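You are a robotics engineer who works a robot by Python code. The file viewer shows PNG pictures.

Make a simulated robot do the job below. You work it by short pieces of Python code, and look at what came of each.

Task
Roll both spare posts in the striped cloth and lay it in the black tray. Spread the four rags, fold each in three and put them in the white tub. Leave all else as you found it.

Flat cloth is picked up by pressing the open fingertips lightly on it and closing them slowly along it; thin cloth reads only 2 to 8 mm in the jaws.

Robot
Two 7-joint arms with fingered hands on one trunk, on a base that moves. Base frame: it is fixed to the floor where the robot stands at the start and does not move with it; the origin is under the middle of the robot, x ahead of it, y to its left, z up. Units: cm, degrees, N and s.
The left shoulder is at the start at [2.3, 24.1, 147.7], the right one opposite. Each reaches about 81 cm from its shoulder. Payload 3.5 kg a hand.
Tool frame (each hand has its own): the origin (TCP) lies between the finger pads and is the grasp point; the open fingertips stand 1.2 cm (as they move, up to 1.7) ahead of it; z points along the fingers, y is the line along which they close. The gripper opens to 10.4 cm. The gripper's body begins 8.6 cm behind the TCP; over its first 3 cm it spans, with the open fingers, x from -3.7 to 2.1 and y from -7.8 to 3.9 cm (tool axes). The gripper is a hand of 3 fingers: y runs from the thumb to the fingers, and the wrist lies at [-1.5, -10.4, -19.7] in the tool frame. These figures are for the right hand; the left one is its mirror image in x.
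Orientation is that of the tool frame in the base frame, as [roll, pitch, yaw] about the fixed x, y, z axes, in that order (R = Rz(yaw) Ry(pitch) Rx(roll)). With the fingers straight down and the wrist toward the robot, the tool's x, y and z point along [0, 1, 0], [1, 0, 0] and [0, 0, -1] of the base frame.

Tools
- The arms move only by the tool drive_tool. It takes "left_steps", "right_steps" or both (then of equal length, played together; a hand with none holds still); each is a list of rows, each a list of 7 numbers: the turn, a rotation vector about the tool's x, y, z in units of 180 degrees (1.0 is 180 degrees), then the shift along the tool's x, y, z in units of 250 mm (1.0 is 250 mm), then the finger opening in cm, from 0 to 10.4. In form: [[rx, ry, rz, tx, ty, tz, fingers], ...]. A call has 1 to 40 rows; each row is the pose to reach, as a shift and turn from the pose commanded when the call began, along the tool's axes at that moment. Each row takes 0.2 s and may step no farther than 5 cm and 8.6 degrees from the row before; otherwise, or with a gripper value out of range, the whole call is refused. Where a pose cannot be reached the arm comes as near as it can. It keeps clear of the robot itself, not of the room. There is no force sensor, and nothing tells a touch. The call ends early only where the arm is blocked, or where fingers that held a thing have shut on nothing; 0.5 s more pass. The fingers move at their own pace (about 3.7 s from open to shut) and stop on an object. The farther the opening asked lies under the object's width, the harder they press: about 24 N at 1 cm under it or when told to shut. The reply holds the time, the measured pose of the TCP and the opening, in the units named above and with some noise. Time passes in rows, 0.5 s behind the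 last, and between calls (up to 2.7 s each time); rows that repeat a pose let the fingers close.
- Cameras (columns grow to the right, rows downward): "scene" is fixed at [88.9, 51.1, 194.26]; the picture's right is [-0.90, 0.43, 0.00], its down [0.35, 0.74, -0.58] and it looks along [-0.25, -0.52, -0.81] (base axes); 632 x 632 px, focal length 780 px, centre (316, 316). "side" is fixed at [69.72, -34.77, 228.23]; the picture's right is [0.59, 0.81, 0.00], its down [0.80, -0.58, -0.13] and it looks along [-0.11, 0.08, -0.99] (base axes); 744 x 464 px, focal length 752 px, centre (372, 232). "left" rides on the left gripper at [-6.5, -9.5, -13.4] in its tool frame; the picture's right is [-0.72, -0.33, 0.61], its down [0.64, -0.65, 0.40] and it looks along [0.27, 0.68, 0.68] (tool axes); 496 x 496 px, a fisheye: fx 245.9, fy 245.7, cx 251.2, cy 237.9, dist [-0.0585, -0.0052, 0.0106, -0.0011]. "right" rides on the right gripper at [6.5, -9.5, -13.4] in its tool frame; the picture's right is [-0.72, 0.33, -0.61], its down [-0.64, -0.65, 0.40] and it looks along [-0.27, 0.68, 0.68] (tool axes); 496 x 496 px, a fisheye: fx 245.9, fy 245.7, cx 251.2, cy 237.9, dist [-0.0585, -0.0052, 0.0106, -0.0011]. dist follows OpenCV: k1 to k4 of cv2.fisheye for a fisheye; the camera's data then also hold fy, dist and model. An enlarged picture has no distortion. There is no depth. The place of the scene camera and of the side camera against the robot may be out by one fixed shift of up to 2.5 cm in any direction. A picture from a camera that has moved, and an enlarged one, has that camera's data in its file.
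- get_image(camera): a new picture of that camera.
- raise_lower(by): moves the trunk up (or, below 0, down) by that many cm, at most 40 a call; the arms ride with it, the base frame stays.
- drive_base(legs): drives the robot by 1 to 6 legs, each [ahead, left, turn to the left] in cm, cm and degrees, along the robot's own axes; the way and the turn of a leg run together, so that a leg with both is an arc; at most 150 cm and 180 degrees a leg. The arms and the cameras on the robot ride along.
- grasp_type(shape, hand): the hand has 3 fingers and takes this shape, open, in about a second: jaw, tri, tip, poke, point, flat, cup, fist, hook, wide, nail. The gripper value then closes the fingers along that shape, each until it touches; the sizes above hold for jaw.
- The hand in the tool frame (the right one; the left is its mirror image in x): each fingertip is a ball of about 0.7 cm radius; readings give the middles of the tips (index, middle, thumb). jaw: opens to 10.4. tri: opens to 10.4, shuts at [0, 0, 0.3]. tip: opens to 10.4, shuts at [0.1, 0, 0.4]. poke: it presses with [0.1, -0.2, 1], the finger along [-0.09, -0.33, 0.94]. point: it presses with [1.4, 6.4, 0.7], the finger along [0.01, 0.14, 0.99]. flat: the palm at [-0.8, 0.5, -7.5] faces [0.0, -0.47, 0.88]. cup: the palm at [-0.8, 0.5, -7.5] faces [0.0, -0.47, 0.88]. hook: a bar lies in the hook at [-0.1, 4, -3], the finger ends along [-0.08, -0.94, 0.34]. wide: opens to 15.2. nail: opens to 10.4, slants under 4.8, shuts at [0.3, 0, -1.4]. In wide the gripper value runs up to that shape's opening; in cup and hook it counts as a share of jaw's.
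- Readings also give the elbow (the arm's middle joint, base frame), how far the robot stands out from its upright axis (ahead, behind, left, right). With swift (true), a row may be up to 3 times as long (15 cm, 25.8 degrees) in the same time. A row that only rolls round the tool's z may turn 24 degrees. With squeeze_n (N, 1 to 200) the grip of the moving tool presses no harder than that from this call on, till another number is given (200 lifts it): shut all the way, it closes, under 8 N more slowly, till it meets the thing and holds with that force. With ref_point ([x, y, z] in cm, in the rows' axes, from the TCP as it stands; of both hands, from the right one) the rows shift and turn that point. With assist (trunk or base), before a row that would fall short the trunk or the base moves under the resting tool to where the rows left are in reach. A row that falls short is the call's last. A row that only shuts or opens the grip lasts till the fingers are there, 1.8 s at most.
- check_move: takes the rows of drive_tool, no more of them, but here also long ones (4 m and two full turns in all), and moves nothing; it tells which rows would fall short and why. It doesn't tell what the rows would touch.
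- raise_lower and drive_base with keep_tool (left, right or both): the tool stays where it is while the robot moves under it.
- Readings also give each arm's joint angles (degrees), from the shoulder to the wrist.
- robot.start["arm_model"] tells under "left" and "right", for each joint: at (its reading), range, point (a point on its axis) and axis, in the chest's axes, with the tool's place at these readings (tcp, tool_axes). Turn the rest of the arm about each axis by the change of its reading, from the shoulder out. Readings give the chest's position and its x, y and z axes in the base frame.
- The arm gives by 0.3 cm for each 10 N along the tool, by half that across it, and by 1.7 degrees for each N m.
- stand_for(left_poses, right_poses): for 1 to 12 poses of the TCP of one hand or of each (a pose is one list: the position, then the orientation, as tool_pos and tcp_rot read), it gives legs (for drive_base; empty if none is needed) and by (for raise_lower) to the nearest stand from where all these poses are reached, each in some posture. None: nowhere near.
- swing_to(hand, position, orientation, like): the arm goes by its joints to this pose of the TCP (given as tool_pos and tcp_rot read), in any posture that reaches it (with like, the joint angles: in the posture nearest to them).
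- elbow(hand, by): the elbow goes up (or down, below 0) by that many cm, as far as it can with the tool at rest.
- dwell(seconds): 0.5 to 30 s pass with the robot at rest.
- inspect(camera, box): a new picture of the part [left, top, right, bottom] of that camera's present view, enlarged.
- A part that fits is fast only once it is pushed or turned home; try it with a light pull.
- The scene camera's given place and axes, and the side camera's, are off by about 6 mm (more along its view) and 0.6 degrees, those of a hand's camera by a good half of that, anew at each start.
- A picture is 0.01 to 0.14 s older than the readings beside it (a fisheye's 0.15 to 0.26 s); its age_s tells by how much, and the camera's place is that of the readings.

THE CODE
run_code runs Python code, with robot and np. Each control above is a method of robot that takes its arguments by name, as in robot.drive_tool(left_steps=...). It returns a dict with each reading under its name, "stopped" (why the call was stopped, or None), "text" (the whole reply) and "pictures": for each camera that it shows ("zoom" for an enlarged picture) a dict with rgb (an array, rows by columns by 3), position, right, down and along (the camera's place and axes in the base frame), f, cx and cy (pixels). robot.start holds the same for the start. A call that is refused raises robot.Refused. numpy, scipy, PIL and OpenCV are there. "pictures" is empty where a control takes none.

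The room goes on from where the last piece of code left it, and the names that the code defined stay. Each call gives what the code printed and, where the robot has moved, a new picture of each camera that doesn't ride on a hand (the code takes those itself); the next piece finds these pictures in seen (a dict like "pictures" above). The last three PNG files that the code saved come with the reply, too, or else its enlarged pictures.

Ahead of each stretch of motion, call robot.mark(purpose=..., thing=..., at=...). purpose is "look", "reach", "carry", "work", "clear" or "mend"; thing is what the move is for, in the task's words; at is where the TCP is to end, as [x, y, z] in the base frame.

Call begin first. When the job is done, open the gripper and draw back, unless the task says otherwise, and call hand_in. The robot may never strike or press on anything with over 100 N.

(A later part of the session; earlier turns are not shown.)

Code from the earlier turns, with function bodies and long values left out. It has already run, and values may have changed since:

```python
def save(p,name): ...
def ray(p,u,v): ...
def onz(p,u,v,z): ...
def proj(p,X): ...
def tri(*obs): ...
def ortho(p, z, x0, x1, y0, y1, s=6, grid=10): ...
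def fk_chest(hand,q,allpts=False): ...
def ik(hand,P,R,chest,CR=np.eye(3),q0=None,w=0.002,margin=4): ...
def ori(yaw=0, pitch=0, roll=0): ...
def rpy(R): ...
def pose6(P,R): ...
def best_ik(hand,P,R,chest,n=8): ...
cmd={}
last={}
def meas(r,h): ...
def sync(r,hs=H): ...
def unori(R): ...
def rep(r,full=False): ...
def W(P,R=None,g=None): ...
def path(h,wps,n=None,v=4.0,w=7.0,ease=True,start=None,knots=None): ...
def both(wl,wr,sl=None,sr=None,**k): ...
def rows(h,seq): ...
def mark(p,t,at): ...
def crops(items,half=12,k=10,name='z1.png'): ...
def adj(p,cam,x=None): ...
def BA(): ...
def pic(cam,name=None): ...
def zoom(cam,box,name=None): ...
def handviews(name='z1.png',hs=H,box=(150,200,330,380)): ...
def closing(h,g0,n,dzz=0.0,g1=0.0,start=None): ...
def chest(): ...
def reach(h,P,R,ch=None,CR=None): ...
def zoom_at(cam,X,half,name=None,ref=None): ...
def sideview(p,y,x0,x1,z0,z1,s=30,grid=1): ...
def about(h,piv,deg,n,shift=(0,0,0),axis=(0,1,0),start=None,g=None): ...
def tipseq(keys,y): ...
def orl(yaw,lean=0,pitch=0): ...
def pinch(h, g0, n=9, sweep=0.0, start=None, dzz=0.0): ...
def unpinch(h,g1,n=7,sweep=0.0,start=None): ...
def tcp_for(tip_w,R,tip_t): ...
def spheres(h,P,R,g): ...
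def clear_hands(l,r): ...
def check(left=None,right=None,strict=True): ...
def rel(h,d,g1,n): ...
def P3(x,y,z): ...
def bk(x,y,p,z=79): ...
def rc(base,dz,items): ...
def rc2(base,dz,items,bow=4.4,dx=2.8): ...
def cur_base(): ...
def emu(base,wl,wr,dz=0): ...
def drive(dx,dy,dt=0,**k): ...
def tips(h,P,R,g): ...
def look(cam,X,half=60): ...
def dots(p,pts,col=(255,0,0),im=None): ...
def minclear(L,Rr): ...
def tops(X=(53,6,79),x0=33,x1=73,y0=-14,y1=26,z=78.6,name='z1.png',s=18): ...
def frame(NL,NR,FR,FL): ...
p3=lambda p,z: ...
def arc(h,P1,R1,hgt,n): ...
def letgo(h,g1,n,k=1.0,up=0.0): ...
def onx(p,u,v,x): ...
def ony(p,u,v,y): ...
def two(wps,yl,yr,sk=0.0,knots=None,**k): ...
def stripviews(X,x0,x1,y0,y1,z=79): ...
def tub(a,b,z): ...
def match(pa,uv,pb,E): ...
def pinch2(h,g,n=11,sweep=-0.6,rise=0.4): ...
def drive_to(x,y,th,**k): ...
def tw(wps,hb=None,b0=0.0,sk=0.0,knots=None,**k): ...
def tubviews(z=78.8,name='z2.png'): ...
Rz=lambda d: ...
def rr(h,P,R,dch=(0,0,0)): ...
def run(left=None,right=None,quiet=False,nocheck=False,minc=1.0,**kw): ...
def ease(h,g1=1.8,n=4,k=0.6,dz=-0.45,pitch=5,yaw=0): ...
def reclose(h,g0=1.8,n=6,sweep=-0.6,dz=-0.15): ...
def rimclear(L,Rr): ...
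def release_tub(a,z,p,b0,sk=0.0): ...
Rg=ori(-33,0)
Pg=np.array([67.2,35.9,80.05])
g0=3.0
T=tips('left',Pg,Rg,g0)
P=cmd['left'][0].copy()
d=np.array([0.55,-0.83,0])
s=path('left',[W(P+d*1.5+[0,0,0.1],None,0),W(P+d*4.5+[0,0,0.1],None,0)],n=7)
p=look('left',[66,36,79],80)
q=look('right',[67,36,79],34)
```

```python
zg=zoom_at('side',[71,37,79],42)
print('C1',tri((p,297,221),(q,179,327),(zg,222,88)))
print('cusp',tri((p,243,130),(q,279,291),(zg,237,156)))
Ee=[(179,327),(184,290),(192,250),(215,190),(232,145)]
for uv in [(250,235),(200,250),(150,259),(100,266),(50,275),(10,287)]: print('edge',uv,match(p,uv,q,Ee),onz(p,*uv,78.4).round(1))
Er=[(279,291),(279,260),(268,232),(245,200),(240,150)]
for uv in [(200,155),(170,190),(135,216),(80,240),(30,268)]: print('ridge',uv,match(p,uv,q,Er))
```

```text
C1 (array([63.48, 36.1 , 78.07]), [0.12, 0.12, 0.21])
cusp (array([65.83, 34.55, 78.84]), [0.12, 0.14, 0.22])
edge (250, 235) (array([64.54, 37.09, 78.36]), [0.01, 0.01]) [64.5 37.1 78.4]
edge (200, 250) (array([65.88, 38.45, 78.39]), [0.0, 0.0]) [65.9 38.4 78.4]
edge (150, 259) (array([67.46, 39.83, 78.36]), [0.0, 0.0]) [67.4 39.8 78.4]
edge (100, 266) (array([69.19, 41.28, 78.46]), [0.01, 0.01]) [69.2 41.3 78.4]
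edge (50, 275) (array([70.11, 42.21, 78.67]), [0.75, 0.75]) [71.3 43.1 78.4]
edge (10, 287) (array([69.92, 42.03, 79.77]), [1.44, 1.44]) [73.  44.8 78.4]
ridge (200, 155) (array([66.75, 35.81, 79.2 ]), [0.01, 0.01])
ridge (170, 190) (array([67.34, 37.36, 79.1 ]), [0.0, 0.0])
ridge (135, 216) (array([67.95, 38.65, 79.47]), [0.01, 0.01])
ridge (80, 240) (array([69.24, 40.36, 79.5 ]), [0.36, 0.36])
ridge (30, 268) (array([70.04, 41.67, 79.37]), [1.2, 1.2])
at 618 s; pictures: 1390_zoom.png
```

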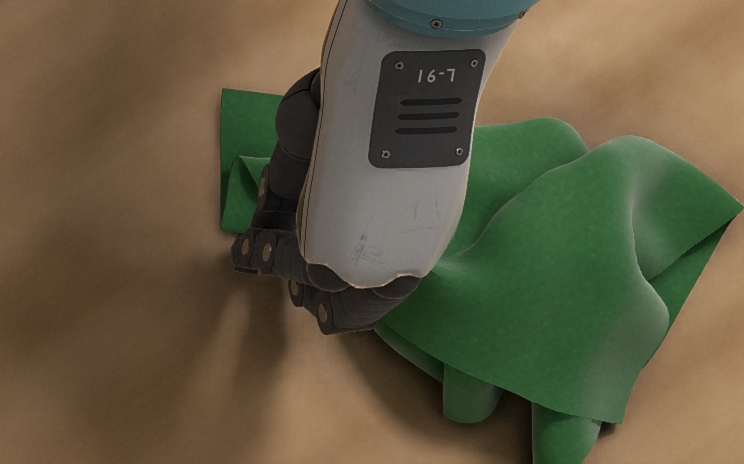

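```python
gl=(np.array([67.4,36.3,79.1]),ori(4,0),4.2)
s=path('left',[W(cmd['left'][0]+[-0.3,0.6,2.6],ori(-22,0),1.5),W(gl[0]+[0,-0.3,3.6],ori(0,0),4.0),gl],knots=[2.5,4,3],n=11)
s+=pinch2('left',gl,n=11,sweep=-0.5,rise=0.4)
mark('reach','green rag',gl[0])
run(left=s,squeeze_n=20); print(last['left_fingertips'])
p=look('left',cmd['left'][0],55); q=look('right',cmd['left'][0],28); save(np.hstack([p['rgb'],q['rgb']]),'z1.png'); zoom_at('side',[71,37,79],42,'z2.png');
```

```text
check: every row is in reach
t 623.3 stopped None
  left [66.3  36.24 79.49] ypr [ 3.9 -0.1  0.2] gap 0.56 | err [-0.05  0.01 -0.01] 0.2 q [ 43  21 -72  87   8 -70  74] elb [41.0, 60.2, 104.4]
  right [61.05 10.09 95.09] ypr [ 9.9  5.  30.2] gap 3.57 | err [0.05 0.09 0.09] 0.2 q [ 36  64 -54 119  51 -35  53] elb [31.2, -22.1, 114.2]
[[-0.66, 0.94, 0.37], [1.11, 0.74, 0.32], [-0.12, -0.57, 0.1]]
at 623 s; pictures: scene, side, z1.png, z2.png
```

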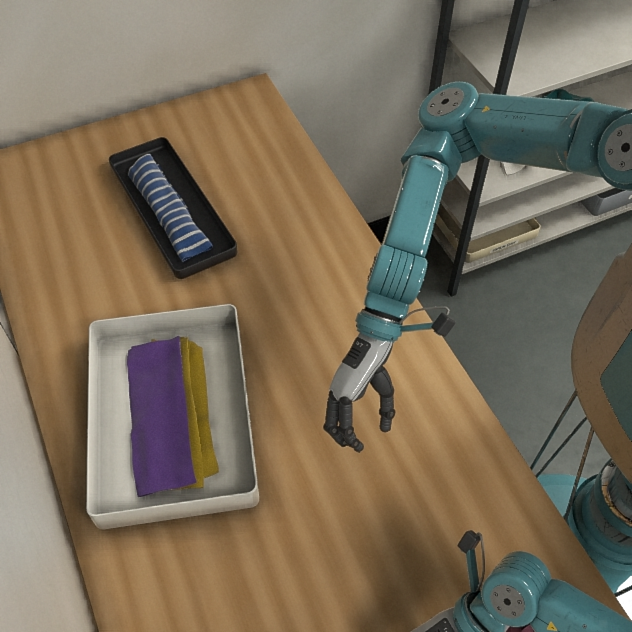

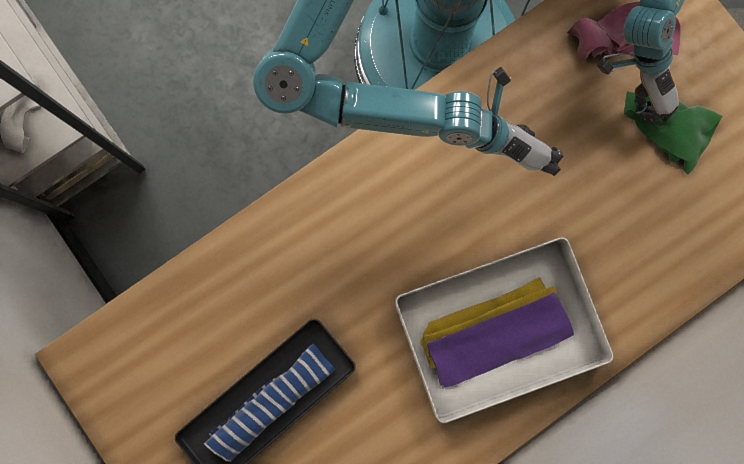

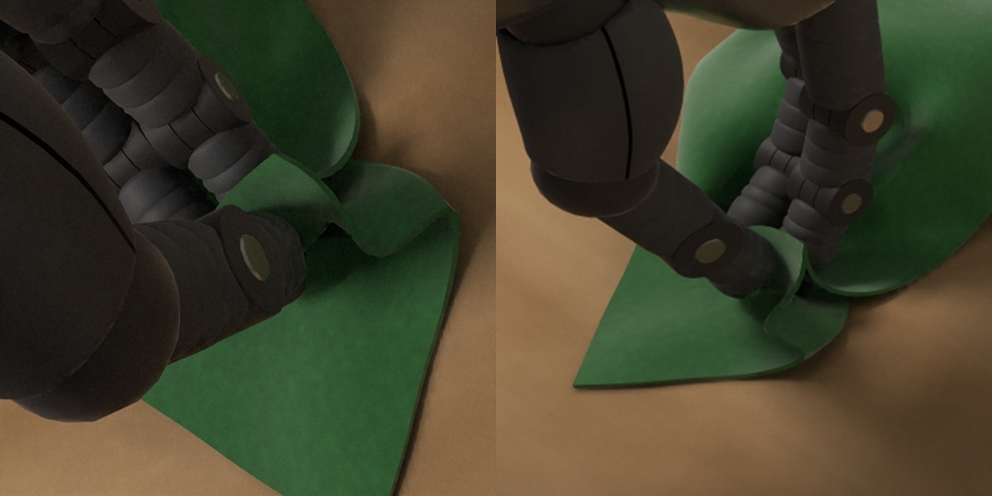

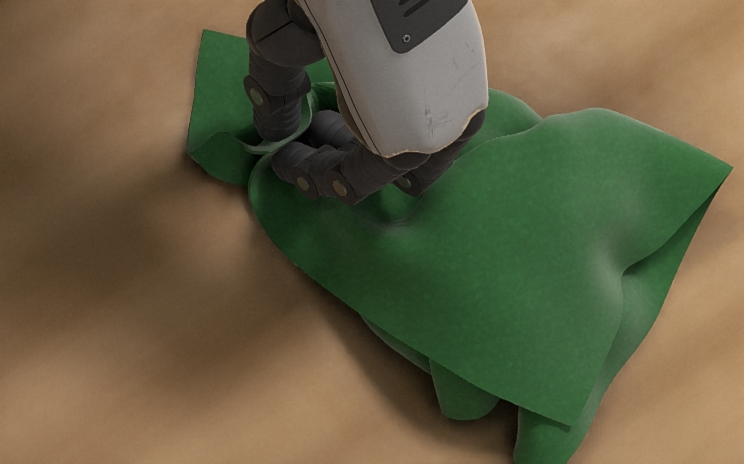

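```python
mark('work','spread the green rag',(55,12,114))
L,Rr=both([W((68,36,90),ori(0,4)),W((68,35,103),ori(-10,8)),W((64,32,114.5),ori(-20,10))],[W((62,9,95),ori(10,4,40),3.6),W((63,8,96),ori(12,2,52),3.6),W((64,7,97),ori(15,0,64),3.6)],knots=[4,4.5,4.5],n=15)
run(L,Rr)
r=drive_to(8.4,8.4,0)
r=robot.dwell(seconds=1.5)
PL=cmd['left'][0]
zs=zoom_at('scene',PL-[0,0,16],100,'z1.png'); zd=zoom_at('side',PL-[0,0,16],70,'z2.png')
zl=look('left',PL-[0,0,16],90); zr=look('right',PL-[0,0,16],110); save(np.hstack([zl['rgb'],zr['rgb']]),'z3.png')
```

```text
check: every row is in reach
t 626.8 stopped None
  left [ 64.04  32.02 114.54] ypr [-20.1   9.8  -0.1] gap 0.04 | err [0.04 0.02 0.04] 0.2 q [ 74  24 -56 122  42 -99  55] elb [49.4, 62.1, 118.0]
  right [64.06  7.11 97.11] ypr [14.9  0.1 64.3] gap 3.57 | err [0.06 0.11 0.11] 0.3 q [ 32  55 -42  86 132 -45 -12] elb [32.3, -19.79, 111.0]
t 629.0 stopped None
  left [ 55.54  13.22 114.49] ypr [-19.5   9.7  -0.1] gap 0.04 | err [0. 0. 0.] 0.0 q [ 74  24 -56 122  42 -99  55] elb [40.6, 43.2, 117.9]
  right [ 55.85 -11.68  97.09] ypr [15.5  0.1 64.2] gap 3.57 | err [0. 0. 0.] 0.0 q [ 32  55 -42  86 132 -45 -12] elb [24.4, -38.8, 111.0]
[8.84, 8.83, 0.5]
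at 633 s; pictures: scene, side, z1.png, z2.png, z3.png
```

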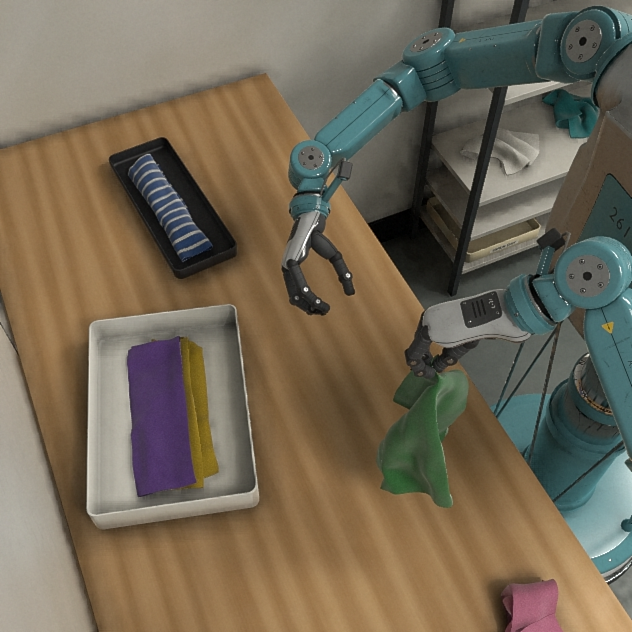

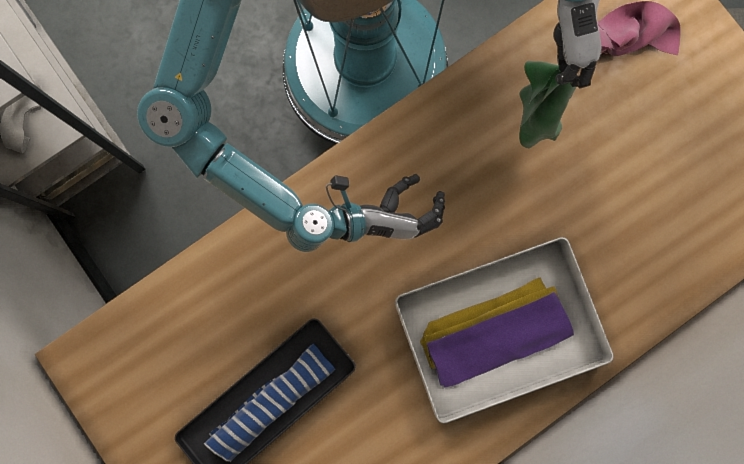

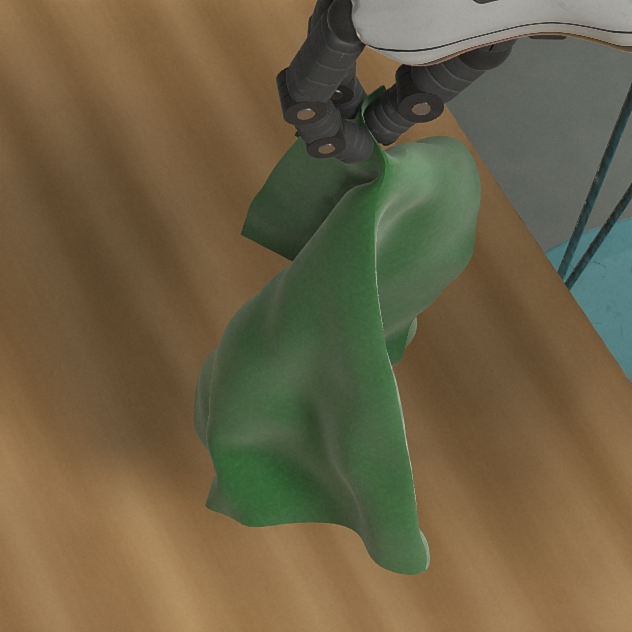

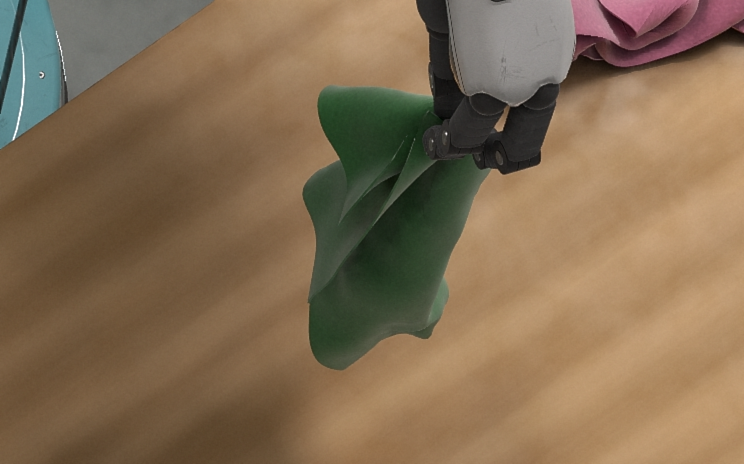

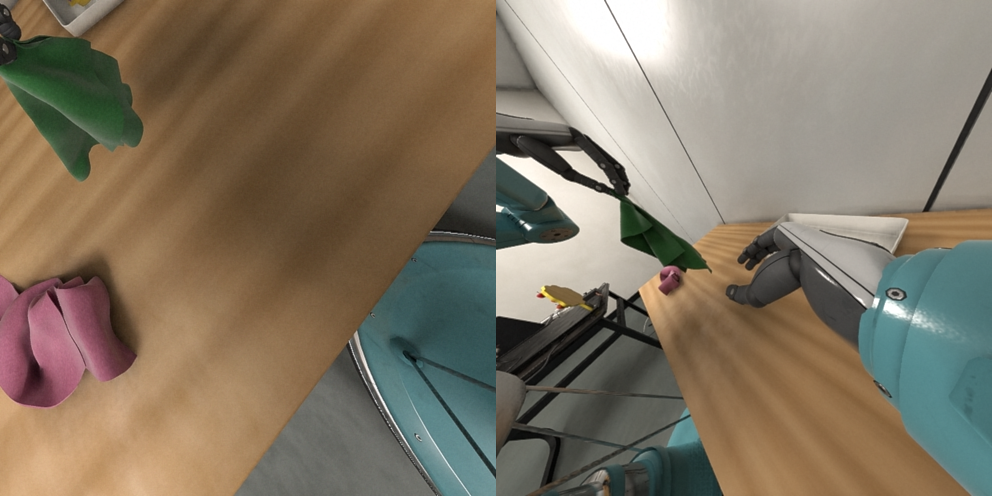

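```python
zr=look('right',PL-[0,2,12],62); save(zr,'z1.png'); zl=look('left',PL-[0,0,9],62); save(zl,'z2.png')
print(tri((zs,241,235),(zd,308,303)), tri((zs,241,235),(zd,340,222)))
print(tri((zs,206,505),(zd,428,339)), tri((zs,206,505),(zd,340,370)))
```

```text
(array([56.57,  8.21, 98.21]), [0.04, 0.04]) (array([ 56.19,  10.29, 102.18]), [1.67, 1.67])
(array([61.35, 15.52, 88.92]), [0.02, 0.02]) (array([59.29, 12.87, 81.18]), [0.02, 0.02])
at 633 s; pictures: z1.png, z2.png
```

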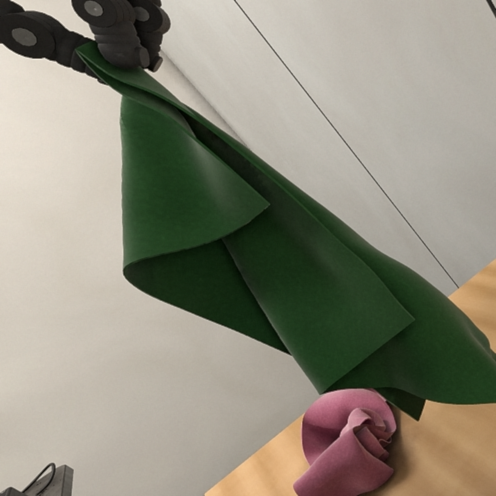

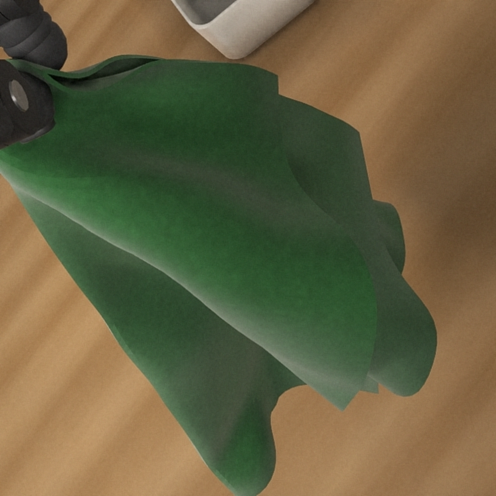

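```python
C2,e=tri((zs,241,235),(zd,308,303),(zr,413,319)); print(C2,e)
print(match(zr,(322,390),zd,[(308,303),(315,260),(316,230),(304,195),(315,172)]),match(zr,(370,354),zd,[(308,303),(315,260),(316,230),(304,195)]))
for uv in [(375,275),(335,232)]: print(match(zr,uv,zd,[(308,303),(345,260),(380,218),(400,175)]))
print('C1',tri((zr,268,207),(zd,340,222)))
L1=np.array([48,6.5,114.5]); Gp=C2+(L1-PL)+[-1.4,1.2,1.8]
Rg=ori(45,0,70); n_=Rg[:,1]; a_=Rg[:,2]; pre=Gp-7*a_
Lw,Rw=both([W(L1,ori(-35,6))],[W(pre,Rg,3.2)],n=10)
mark('reach','green rag, corner',Gp)
run(Lw,Rw)
robot.dwell(seconds=1.0)
zs=zoom_at('scene',Gp+[-1,1,2],60,'z1.png'); zd=zoom_at('side',Gp+[-1,1,2],45,'z2.png'); zr=look('right',Gp+[-1,1,1],75); save(zr,'z3.png')
```

```text
[56.55  8.19 97.99] [0.1, 0.09, 0.08]
(array([51.14, 12.98, 96.38]), [0.01, 0.01]) (array([54.07, 10.98, 96.94]), [0.01, 0.01])
(array([ 56.65,   8.35, 101.07]), [0.01, 0.01])
(array([ 56.64,   8.61, 103.91]), [0.01, 0.01])
C1 (array([ 55.14,   9.31, 106.37]), [0.07, 0.07])
check: every row is in reach
t 636.3 stopped None
  left [ 47.97   6.55 114.48] ypr [-35.   6.  -0.] gap 0.04 | err [-0.03  0.05 -0.02] 0.0 q [  75   15  -58  126   48 -102   54] elb [41.9, 38.3, 118.0]
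  right [ 52.23  -1.96 102.2 ] ypr [45.1 -0.  69.9] gap 3.28 | err [-0.03  0.03  0.  ] 0.1 q [ 48  39 -49  76 129 -71  -9] elb [32.2, -32.6, 110.1]
at 638 s; pictures: scene, side, z1.png, z2.png, z3.png
```

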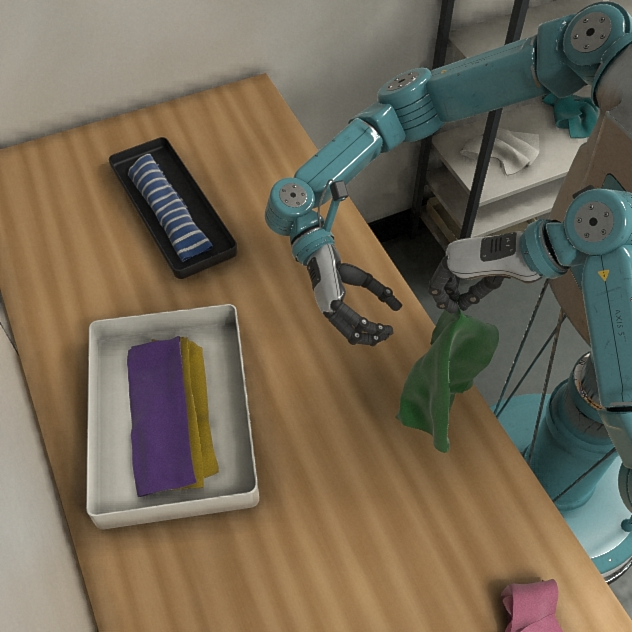

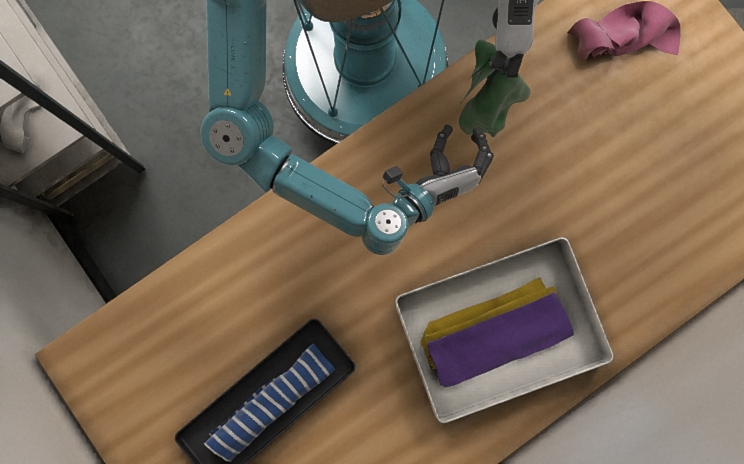

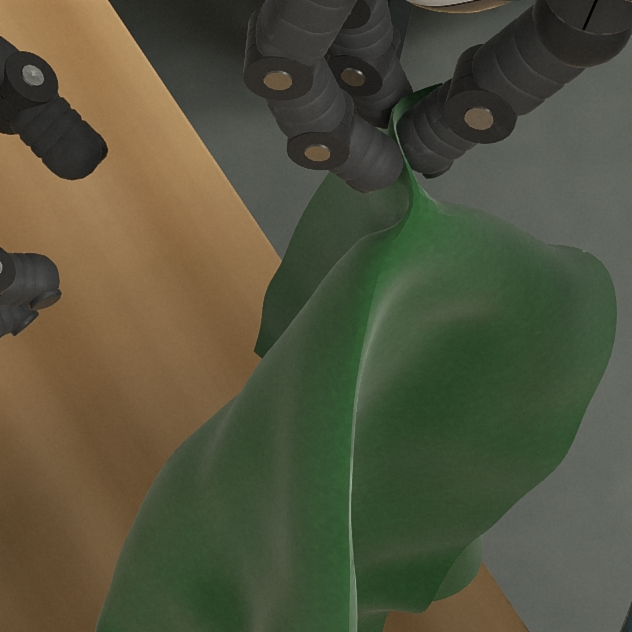

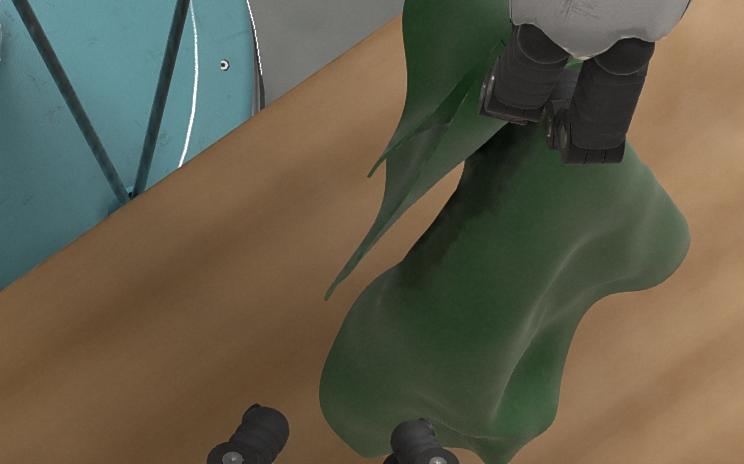

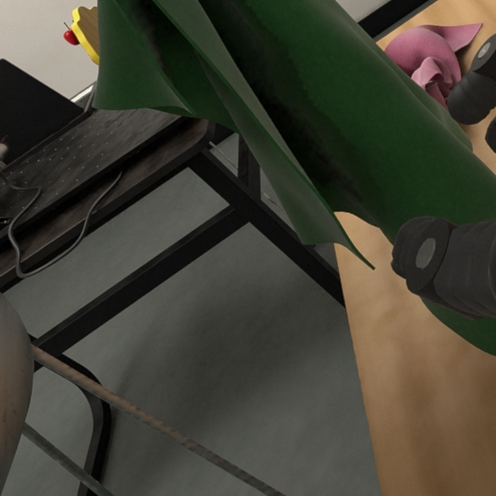

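```python
A,e=tri((zs,254,350),(zd,326,300),(zr,375,268)); print('tip',A,e)
Eu=[(326,300),(355,262),(385,230),(420,195),(470,155)]
up=[match(zr,uv,zd,Eu) for uv in [(345,230),(310,185),(275,135),(240,80)]]; print(up)
El=[(326,300),(345,265),(370,230),(384,200),(387,160)]
low=[match(zr,uv,zd,El) for uv in [(350,250),(330,241),(303,245)]]; print(low)
Ec=[(460,185),(435,225),(402,263),(365,288),(335,335),(320,390)]
for uv in [(335,210),(360,215),(390,240)]: print('cone',match(zr,uv,zd,Ec))
for uv in [(240,395),(175,450),(130,530)]: print('cone s',match(zs,uv,zd,[(402,263),(365,288),(335,335),(320,390),(340,440),(375,457)]))
```

```text
tip [46.96  1.96 97.68] [0.2, 0.27, 0.29]
[(array([45.36,  7.78, 95.36]), [0.0, 0.0]), (array([46.21,  6.07, 99.58]), [0.0, 0.0]), (array([ 46.67,   5.82, 102.53]), [0.0, 0.0]), (array([ 47.1 ,   5.95, 105.17]), [0.0, 0.0])]
[(array([46.69,  2.65, 98.25]), [0.0, 0.0]), (array([45.16,  6.  , 96.66]), [0.0, 0.0]), (array([43.78,  7.32, 96.42]), [0.08, 0.08])]
cone (array([ 47.5 ,   2.83, 100.04]), [0.23, 0.23])
cone (array([46.14,  8.53, 95.01]), [0.0, 0.0])
cone (array([48.43,  1.18, 98.7 ]), [0.01, 0.01])
cone s (array([47.66,  2.59, 97.09]), [0.01, 0.01])
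cone s (array([48.56,  1.39, 93.05]), [0.01, 0.01])
cone s (array([49.85,  1.71, 89.99]), [0.01, 0.01])
at 638 s; pictures: none, as the robot has not moved
```

```python
Rg=ori(20,0,82); n_=Rg[:,1]; a_=Rg[:,2]
G=np.array([46.4,3.9,99.4]); Pg=G-0.6*n_
s=path('right',[W(Pg-5.0*a_,ori(25,0,79),3.2),W(Pg-2.5*a_,Rg,3.2),W(Pg,Rg,3.2)],knots=[3.2,1.5,1.6],n=9)
print(minclear([cmd['left']]*len(s),s))
mark('reach','green rag, corner',Pg)
run(right=s)
zs=zoom_at('scene',G+[0,0,1],45,'z1.png'); zd=zoom_at('side',G,36,'z2.png'); zr=look('right',G,55); save(zr,'z3.png')
```

```text
(np.float64(12.5), array([ 48.,   6., 114.]), array([ 53.,   0., 102.]))
check: every row is in reach
t 640.4 stopped None
  left [ 48.01   6.58 114.47] ypr [-35.   6.  -0.] gap 0.04 | err [ 0.01  0.08 -0.03] 0.0 q [  75   15  -58  126   48 -102   54] elb [41.9, 38.3, 118.0]
  right [45.79  3.69 99.44] ypr [20.2 -0.1 82.1] gap 3.28 | err [-0.05 -0.    0.04] 0.2 q [ 20  47 -46 107 132 -29  -7] elb [21.6, -35.9, 106.0]
at 642 s; pictures: scene, side, z1.png, z2.png, z3.png
```

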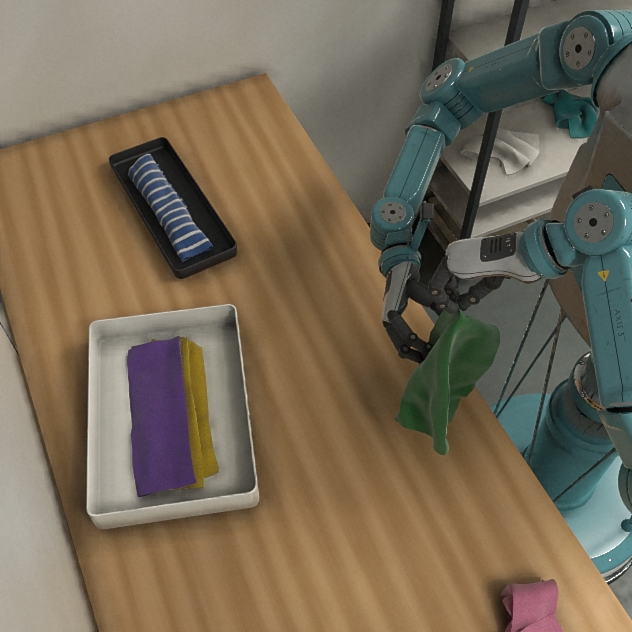

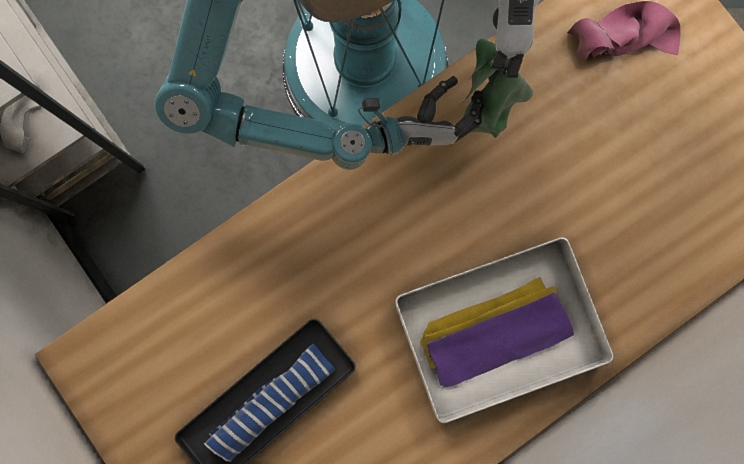

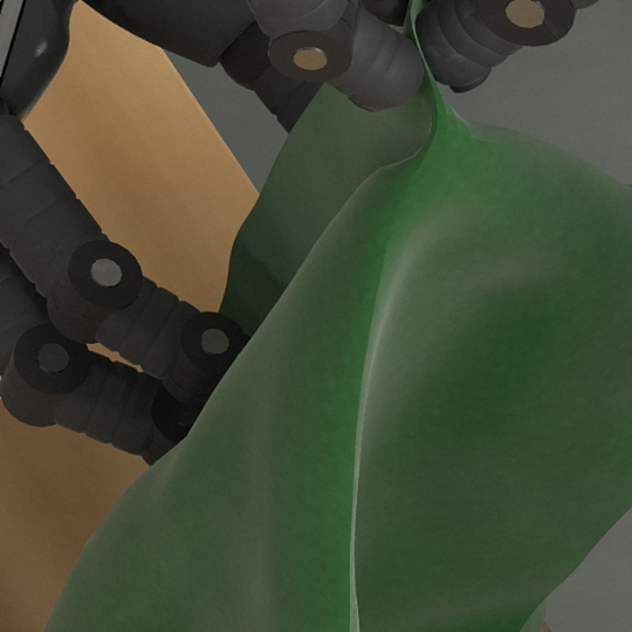

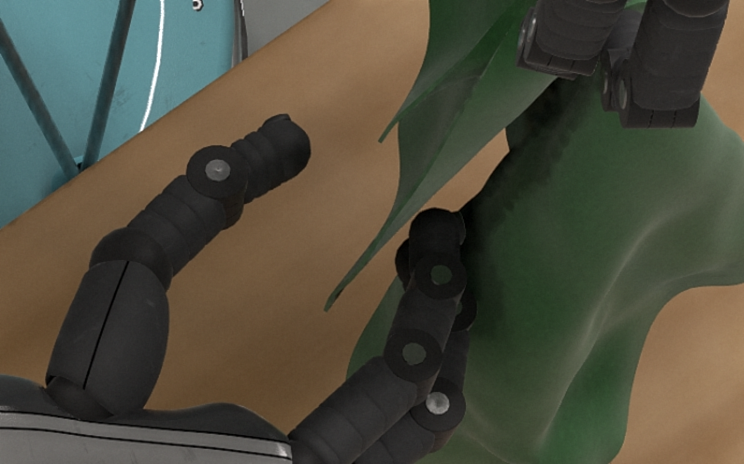

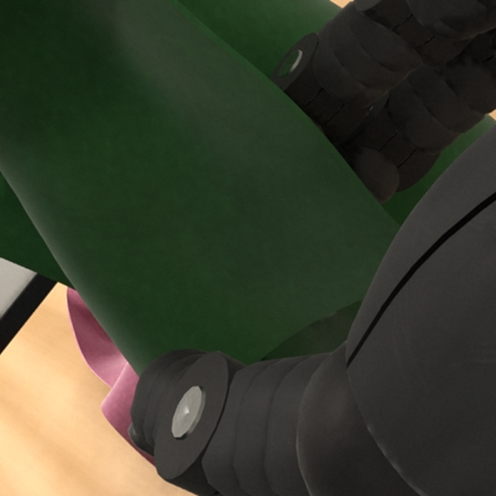

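```python
s=pinch('right',3.2,8,0.55)
run(right=s,squeeze_n=20)
print(np.linalg.norm(cmd['right'][0]-cmd['left'][0]))
if True:
    wl=[W((53,10,114),ori(-40,6)),W((60,14.5,112),ori(-45,8,-12))]
    wr=[W((52,1.5,101.5),ori(15,2,62)),W((60,-0.9,112),ori(15,8,30))]
    Lw,Rw=both(wl,wr,knots=[1,1.5],n=14)
    print([round(float(np.linalg.norm(a[0]-b[0])),1) for a,b in zip(Lw,Rw)],minclear(Lw,Rw))
    zr=look('right',cmd['right'][0],50); save(zr,'z3.png')
```

```text
check: every row is in reach
t 643.6 stopped None
  left [ 48.01   6.58 114.47] ypr [-35.   6.  -0.] gap 0.04 | err [ 0.01  0.08 -0.03] 0.0 q [  75   15  -58  126   48 -102   54] elb [41.9, 38.3, 118.0]
  right [46.66  3.96 99.39] ypr [20.2 -0.1 82. ] gap 0.0 | err [-0.   -0.04 -0.01] 0.2 q [ 22  46 -46 105 132 -30  -6] elb [22.3, -35.5, 105.8]
15.364519324830617
[15.4, 15.4, 15.4, 15.3, 15.2, 15.1, 15.0, 14.8, 14.5, 14.4, 14.5, 14.7, 15.0, 15.4] (np.float64(11.0), array([ 59.,  12., 114.]), array([ 59.,   0., 109.]))
at 645 s; pictures: scene, side, z3.png
```

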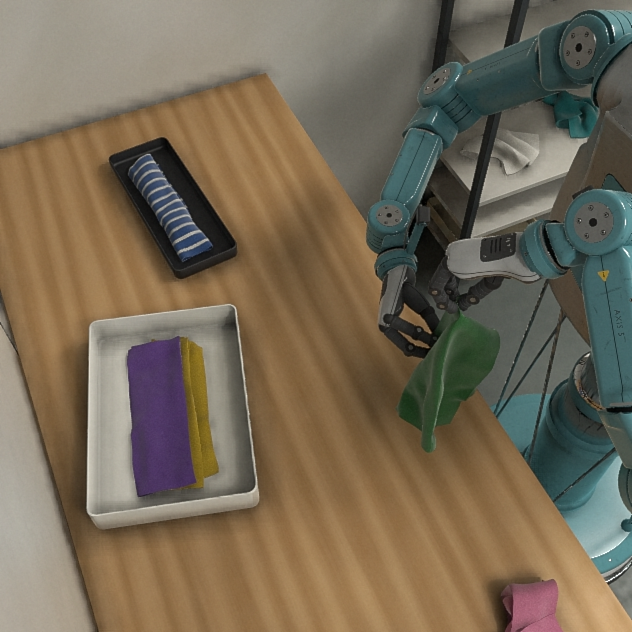

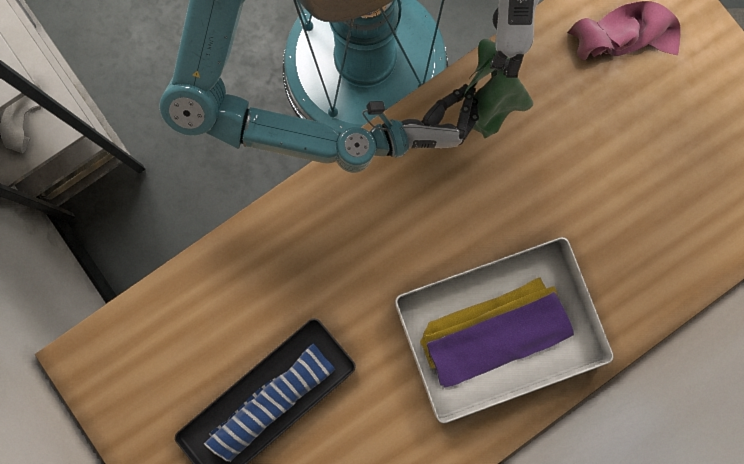

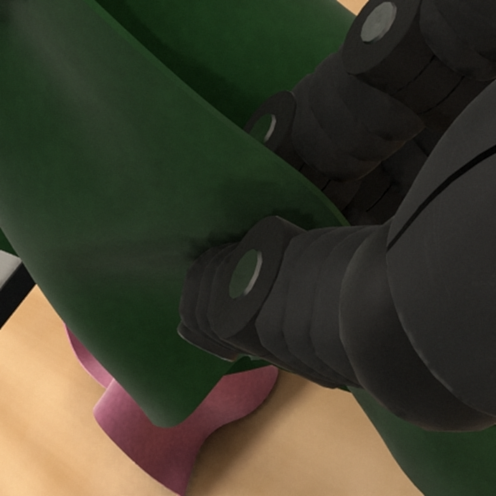

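```python
wl=[W((52.5,10,113.5),ori(-55,4)),W((58,14.5,110),ori(-95,0))]
wr=[W((51.5,1.0,101.3),ori(15,2,62)),W((58,-0.8,110),ori(15,8,25))]
Lw,Rw=both(wl,wr,knots=[1,1.5],n=14)
print([round(float(np.linalg.norm(a[0]-b[0])),1) for a,b in zip(Lw,Rw)],minclear(Lw,Rw))
mark('work','spread the green rag',Rw[-1][0])
run(Lw,Rw)
zs=zoom_at('scene',[58,9,98],110,'z1.png'); zd=zoom_at('side',[58,9,98],75,'z2.png')
zl=look('left',(57,12,98),110); zr=look('right',(58,12,98),100); save(np.hstack([zl['rgb'],zr['rgb']]),'z3.png')
```

```text
[15.4, 15.4, 15.4, 15.3, 15.3, 15.2, 15.0, 14.8, 14.7, 14.6, 14.6, 14.7, 15.0, 15.3] (np.float64(9.5), array([ 59.,  11., 113.]), array([ 59.,  -0., 111.]))
check: every row is in reach
t 647.9 stopped None
  left [ 57.95  14.25 110.16] ypr [-95.4   0.6   0.2] gap 0.01 | err [-0.05 -0.25  0.16] 0.7 q [ 74  21 -50  81  90 -90 -42] elb [41.2, 41.6, 118.3]
  right [ 57.91  -0.62 109.97] ypr [15.1  8.  24.9] gap 0.0 | err [-0.09  0.18 -0.03] 0.2 q [ 80  52 -75 119  60 -52  64] elb [34.1, -37.3, 122.2]
at 651 s; pictures: scene, side, z1.png, z2.png, z3.png
```

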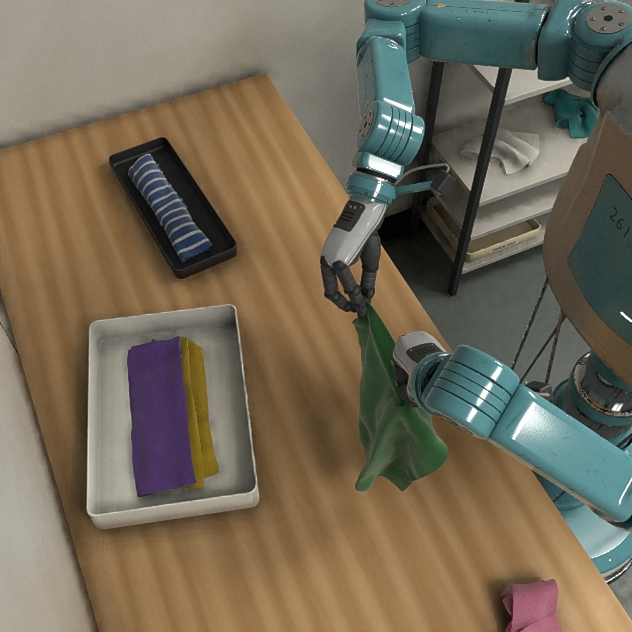

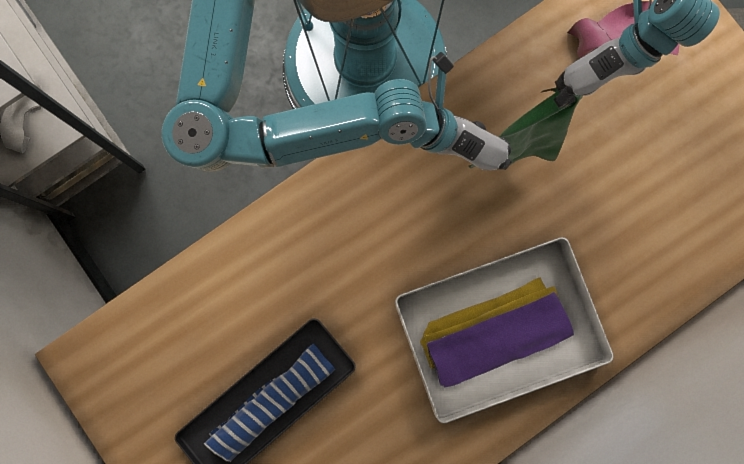

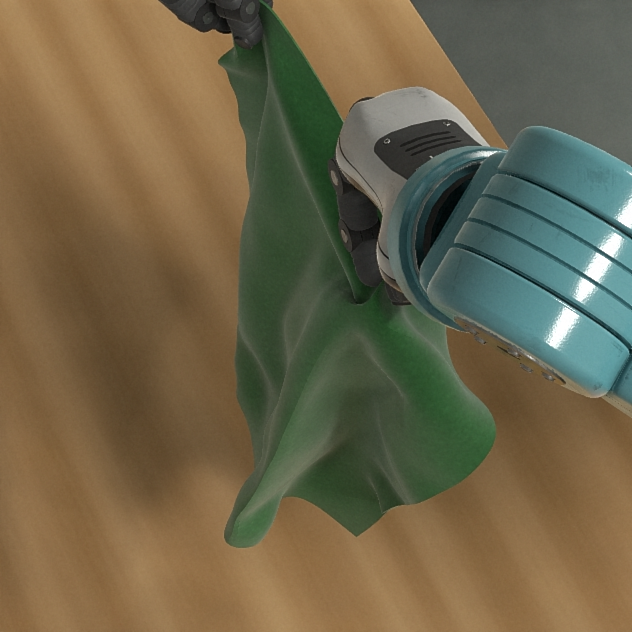

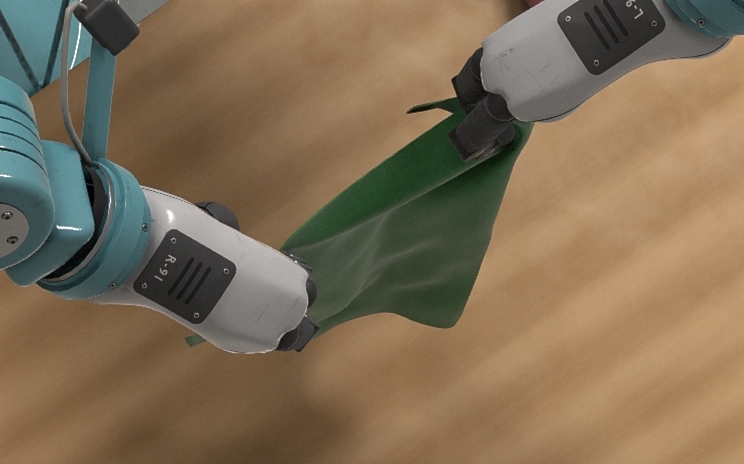

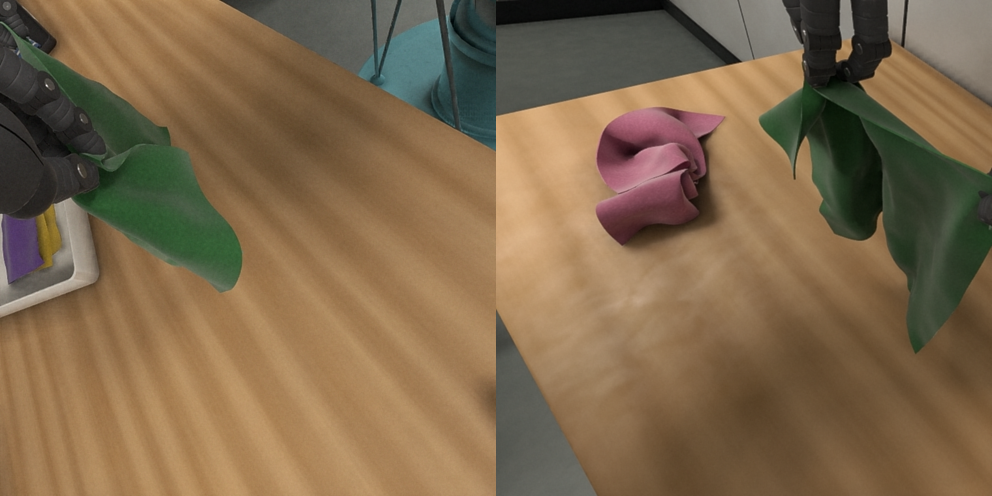

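```python
wl=[W((56,14,106.5),ori(-70,0,-28)),W((52.7,10.4,104.0),ori(-42,0,-56))]
wr=[W((55,1.5,112.5),ori(24,6,12)),W((50,3,115.5),ori(35,4,-5))]
Lw,Rw=both(wl,wr,knots=[1,1],n=13)
print([round(float(np.linalg.norm(a[0]-b[0])),1) for a,b in zip(Lw,Rw)])
P,R,_=Lw[-1]
Lo=[(P,R,g) for g in (1.0,2.0,3.0)]
Lo+=path('left',[W(P-5*R[:,2]+[0,0,-1],R,3.6),W((57,20,101),ori(-35,0,-64),3.6)],start=Lo[-1],n=7)
Lw+=Lo; Rw+=[Rw[-1]]*len(Lo)
print(minclear(Lw,Rw))
mark('work','spread the green rag',Rw[-1][0])
run(Lw,Rw)
robot.dwell(seconds=1.5)
PR=cmd['right'][0]
zs=zoom_at('scene',PR-[0,0,16],85,'z1.png'); zd=zoom_at('side',PR-[0,0,16],65,'z2.png')
zl=look('left',PR-[0,0,17],95); zr=look('right',PR-[0,0,14],80); save(np.hstack([zl['rgb'],zr['rgb']]),'z3.png')
```

```text
[15.0, 14.7, 14.4, 14.2, 14.0, 13.9, 13.9, 13.8, 13.7, 13.7, 13.7, 13.8, 13.9]
(np.float64(7.6), array([ 58.,  11., 110.]), array([ 57.,   2., 113.]))
check: every row is in reach
t 656.7 stopped None
  left [ 57.04  20.16 100.97] ypr [-35.   -0.  -63.9] gap 3.57 | err [ 0.04  0.16 -0.03] 0.1 q [ 43  32 -33  74 110 -72  -3] elb [31.7, 47.4, 107.6]
  right [ 49.97   2.91 115.63] ypr [35.1  4.1 -4.9] gap 0.0 | err [-0.03 -0.09  0.13] 0.1 q [100  38 -78 130  66 -81  58] elb [39.2, -31.3, 129.6]
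at 661 s; pictures: scene, side, z1.png, z2.png, z3.png
```

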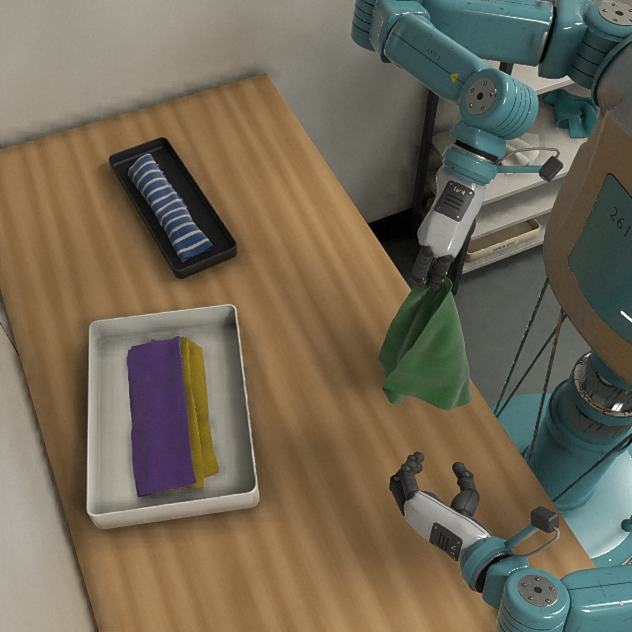

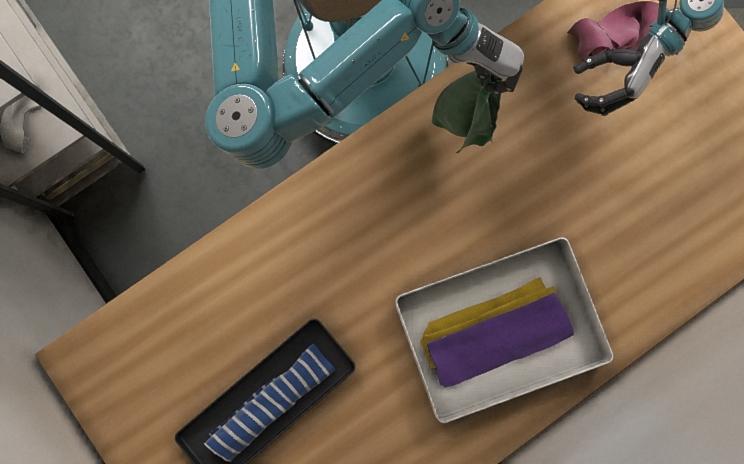

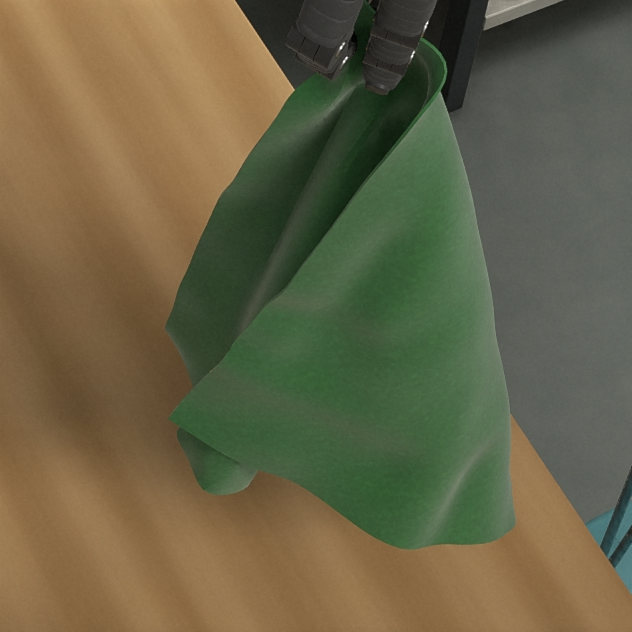

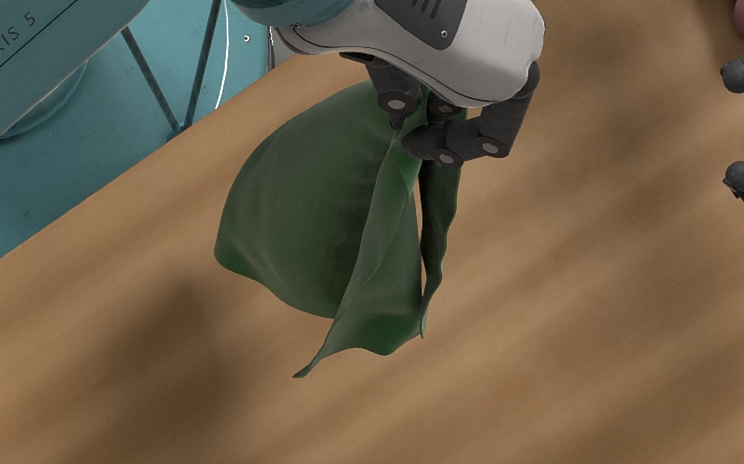

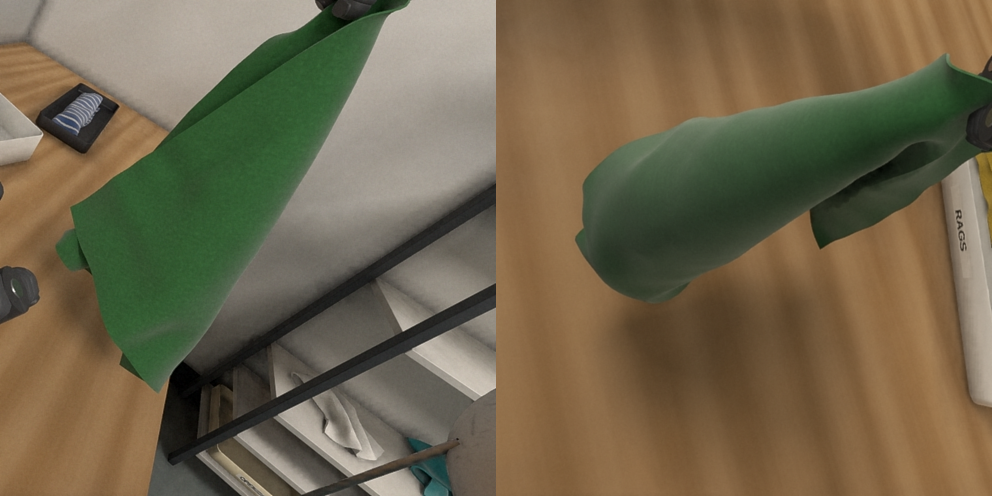

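```python
A,e=tri((zs,168,418),(zd,422,338),(zl,71,207)); print('C1',A,e,A-PR)
print('C3',tri((zs,165,325),(zd,293,377)))
R1=np.array([53,3,115.5])
Rw=path('right',[W(R1,ori(128,0,0))],n=16)
Lw=path('left',[W((56,17,97),ori(-35,0,-66),3.4)],n=16)
print(minclear(Lw,Rw))
mark('reach','green rag, second corner',(51,7,95))
run(Lw,Rw)
robot.dwell(seconds=2.5)
PR=cmd['right'][0]
zs=zoom_at('scene',PR-[0,0,16],85,'z1.png'); zd=zoom_at('side',PR-[0,0,16],65,'z2.png')
zl=look('left',PR-[0,-3,19],85); zr=look('right',PR-[0,0,14],80); save(np.hstack([zl['rgb'],zr['rgb']]),'z3.png')
```

```text
C1 [55.46  2.8  94.21] [0.71, 0.49, 0.53] [  5.46  -0.2  -21.29]
C3 (array([52.77, -2.91, 92.32]), [0.09, 0.09])
(np.float64(19.7), array([58., 16., 99.]), array([ 53.,   4., 115.]))
check: every row is in reach
t 664.2 stopped None
  left [56.06 17.08 96.95] ypr [-35.1   0.3 -65.8] gap 3.56 | err [ 0.06  0.08 -0.05] 0.4 q [ 40  27 -34  70 108 -69  -7] elb [31.1, 45.2, 105.6]
  right [ 52.9    2.97 115.5 ] ypr [128.1   0.1   0. ] gap 0.0 | err [-0.1  -0.03  0.  ] 0.1 q [ 92  22 -68  78 118 -96 -66] elb [42.7, -24.0, 126.3]
at 668 s; pictures: scene, side, z1.png, z2.png, z3.png
```

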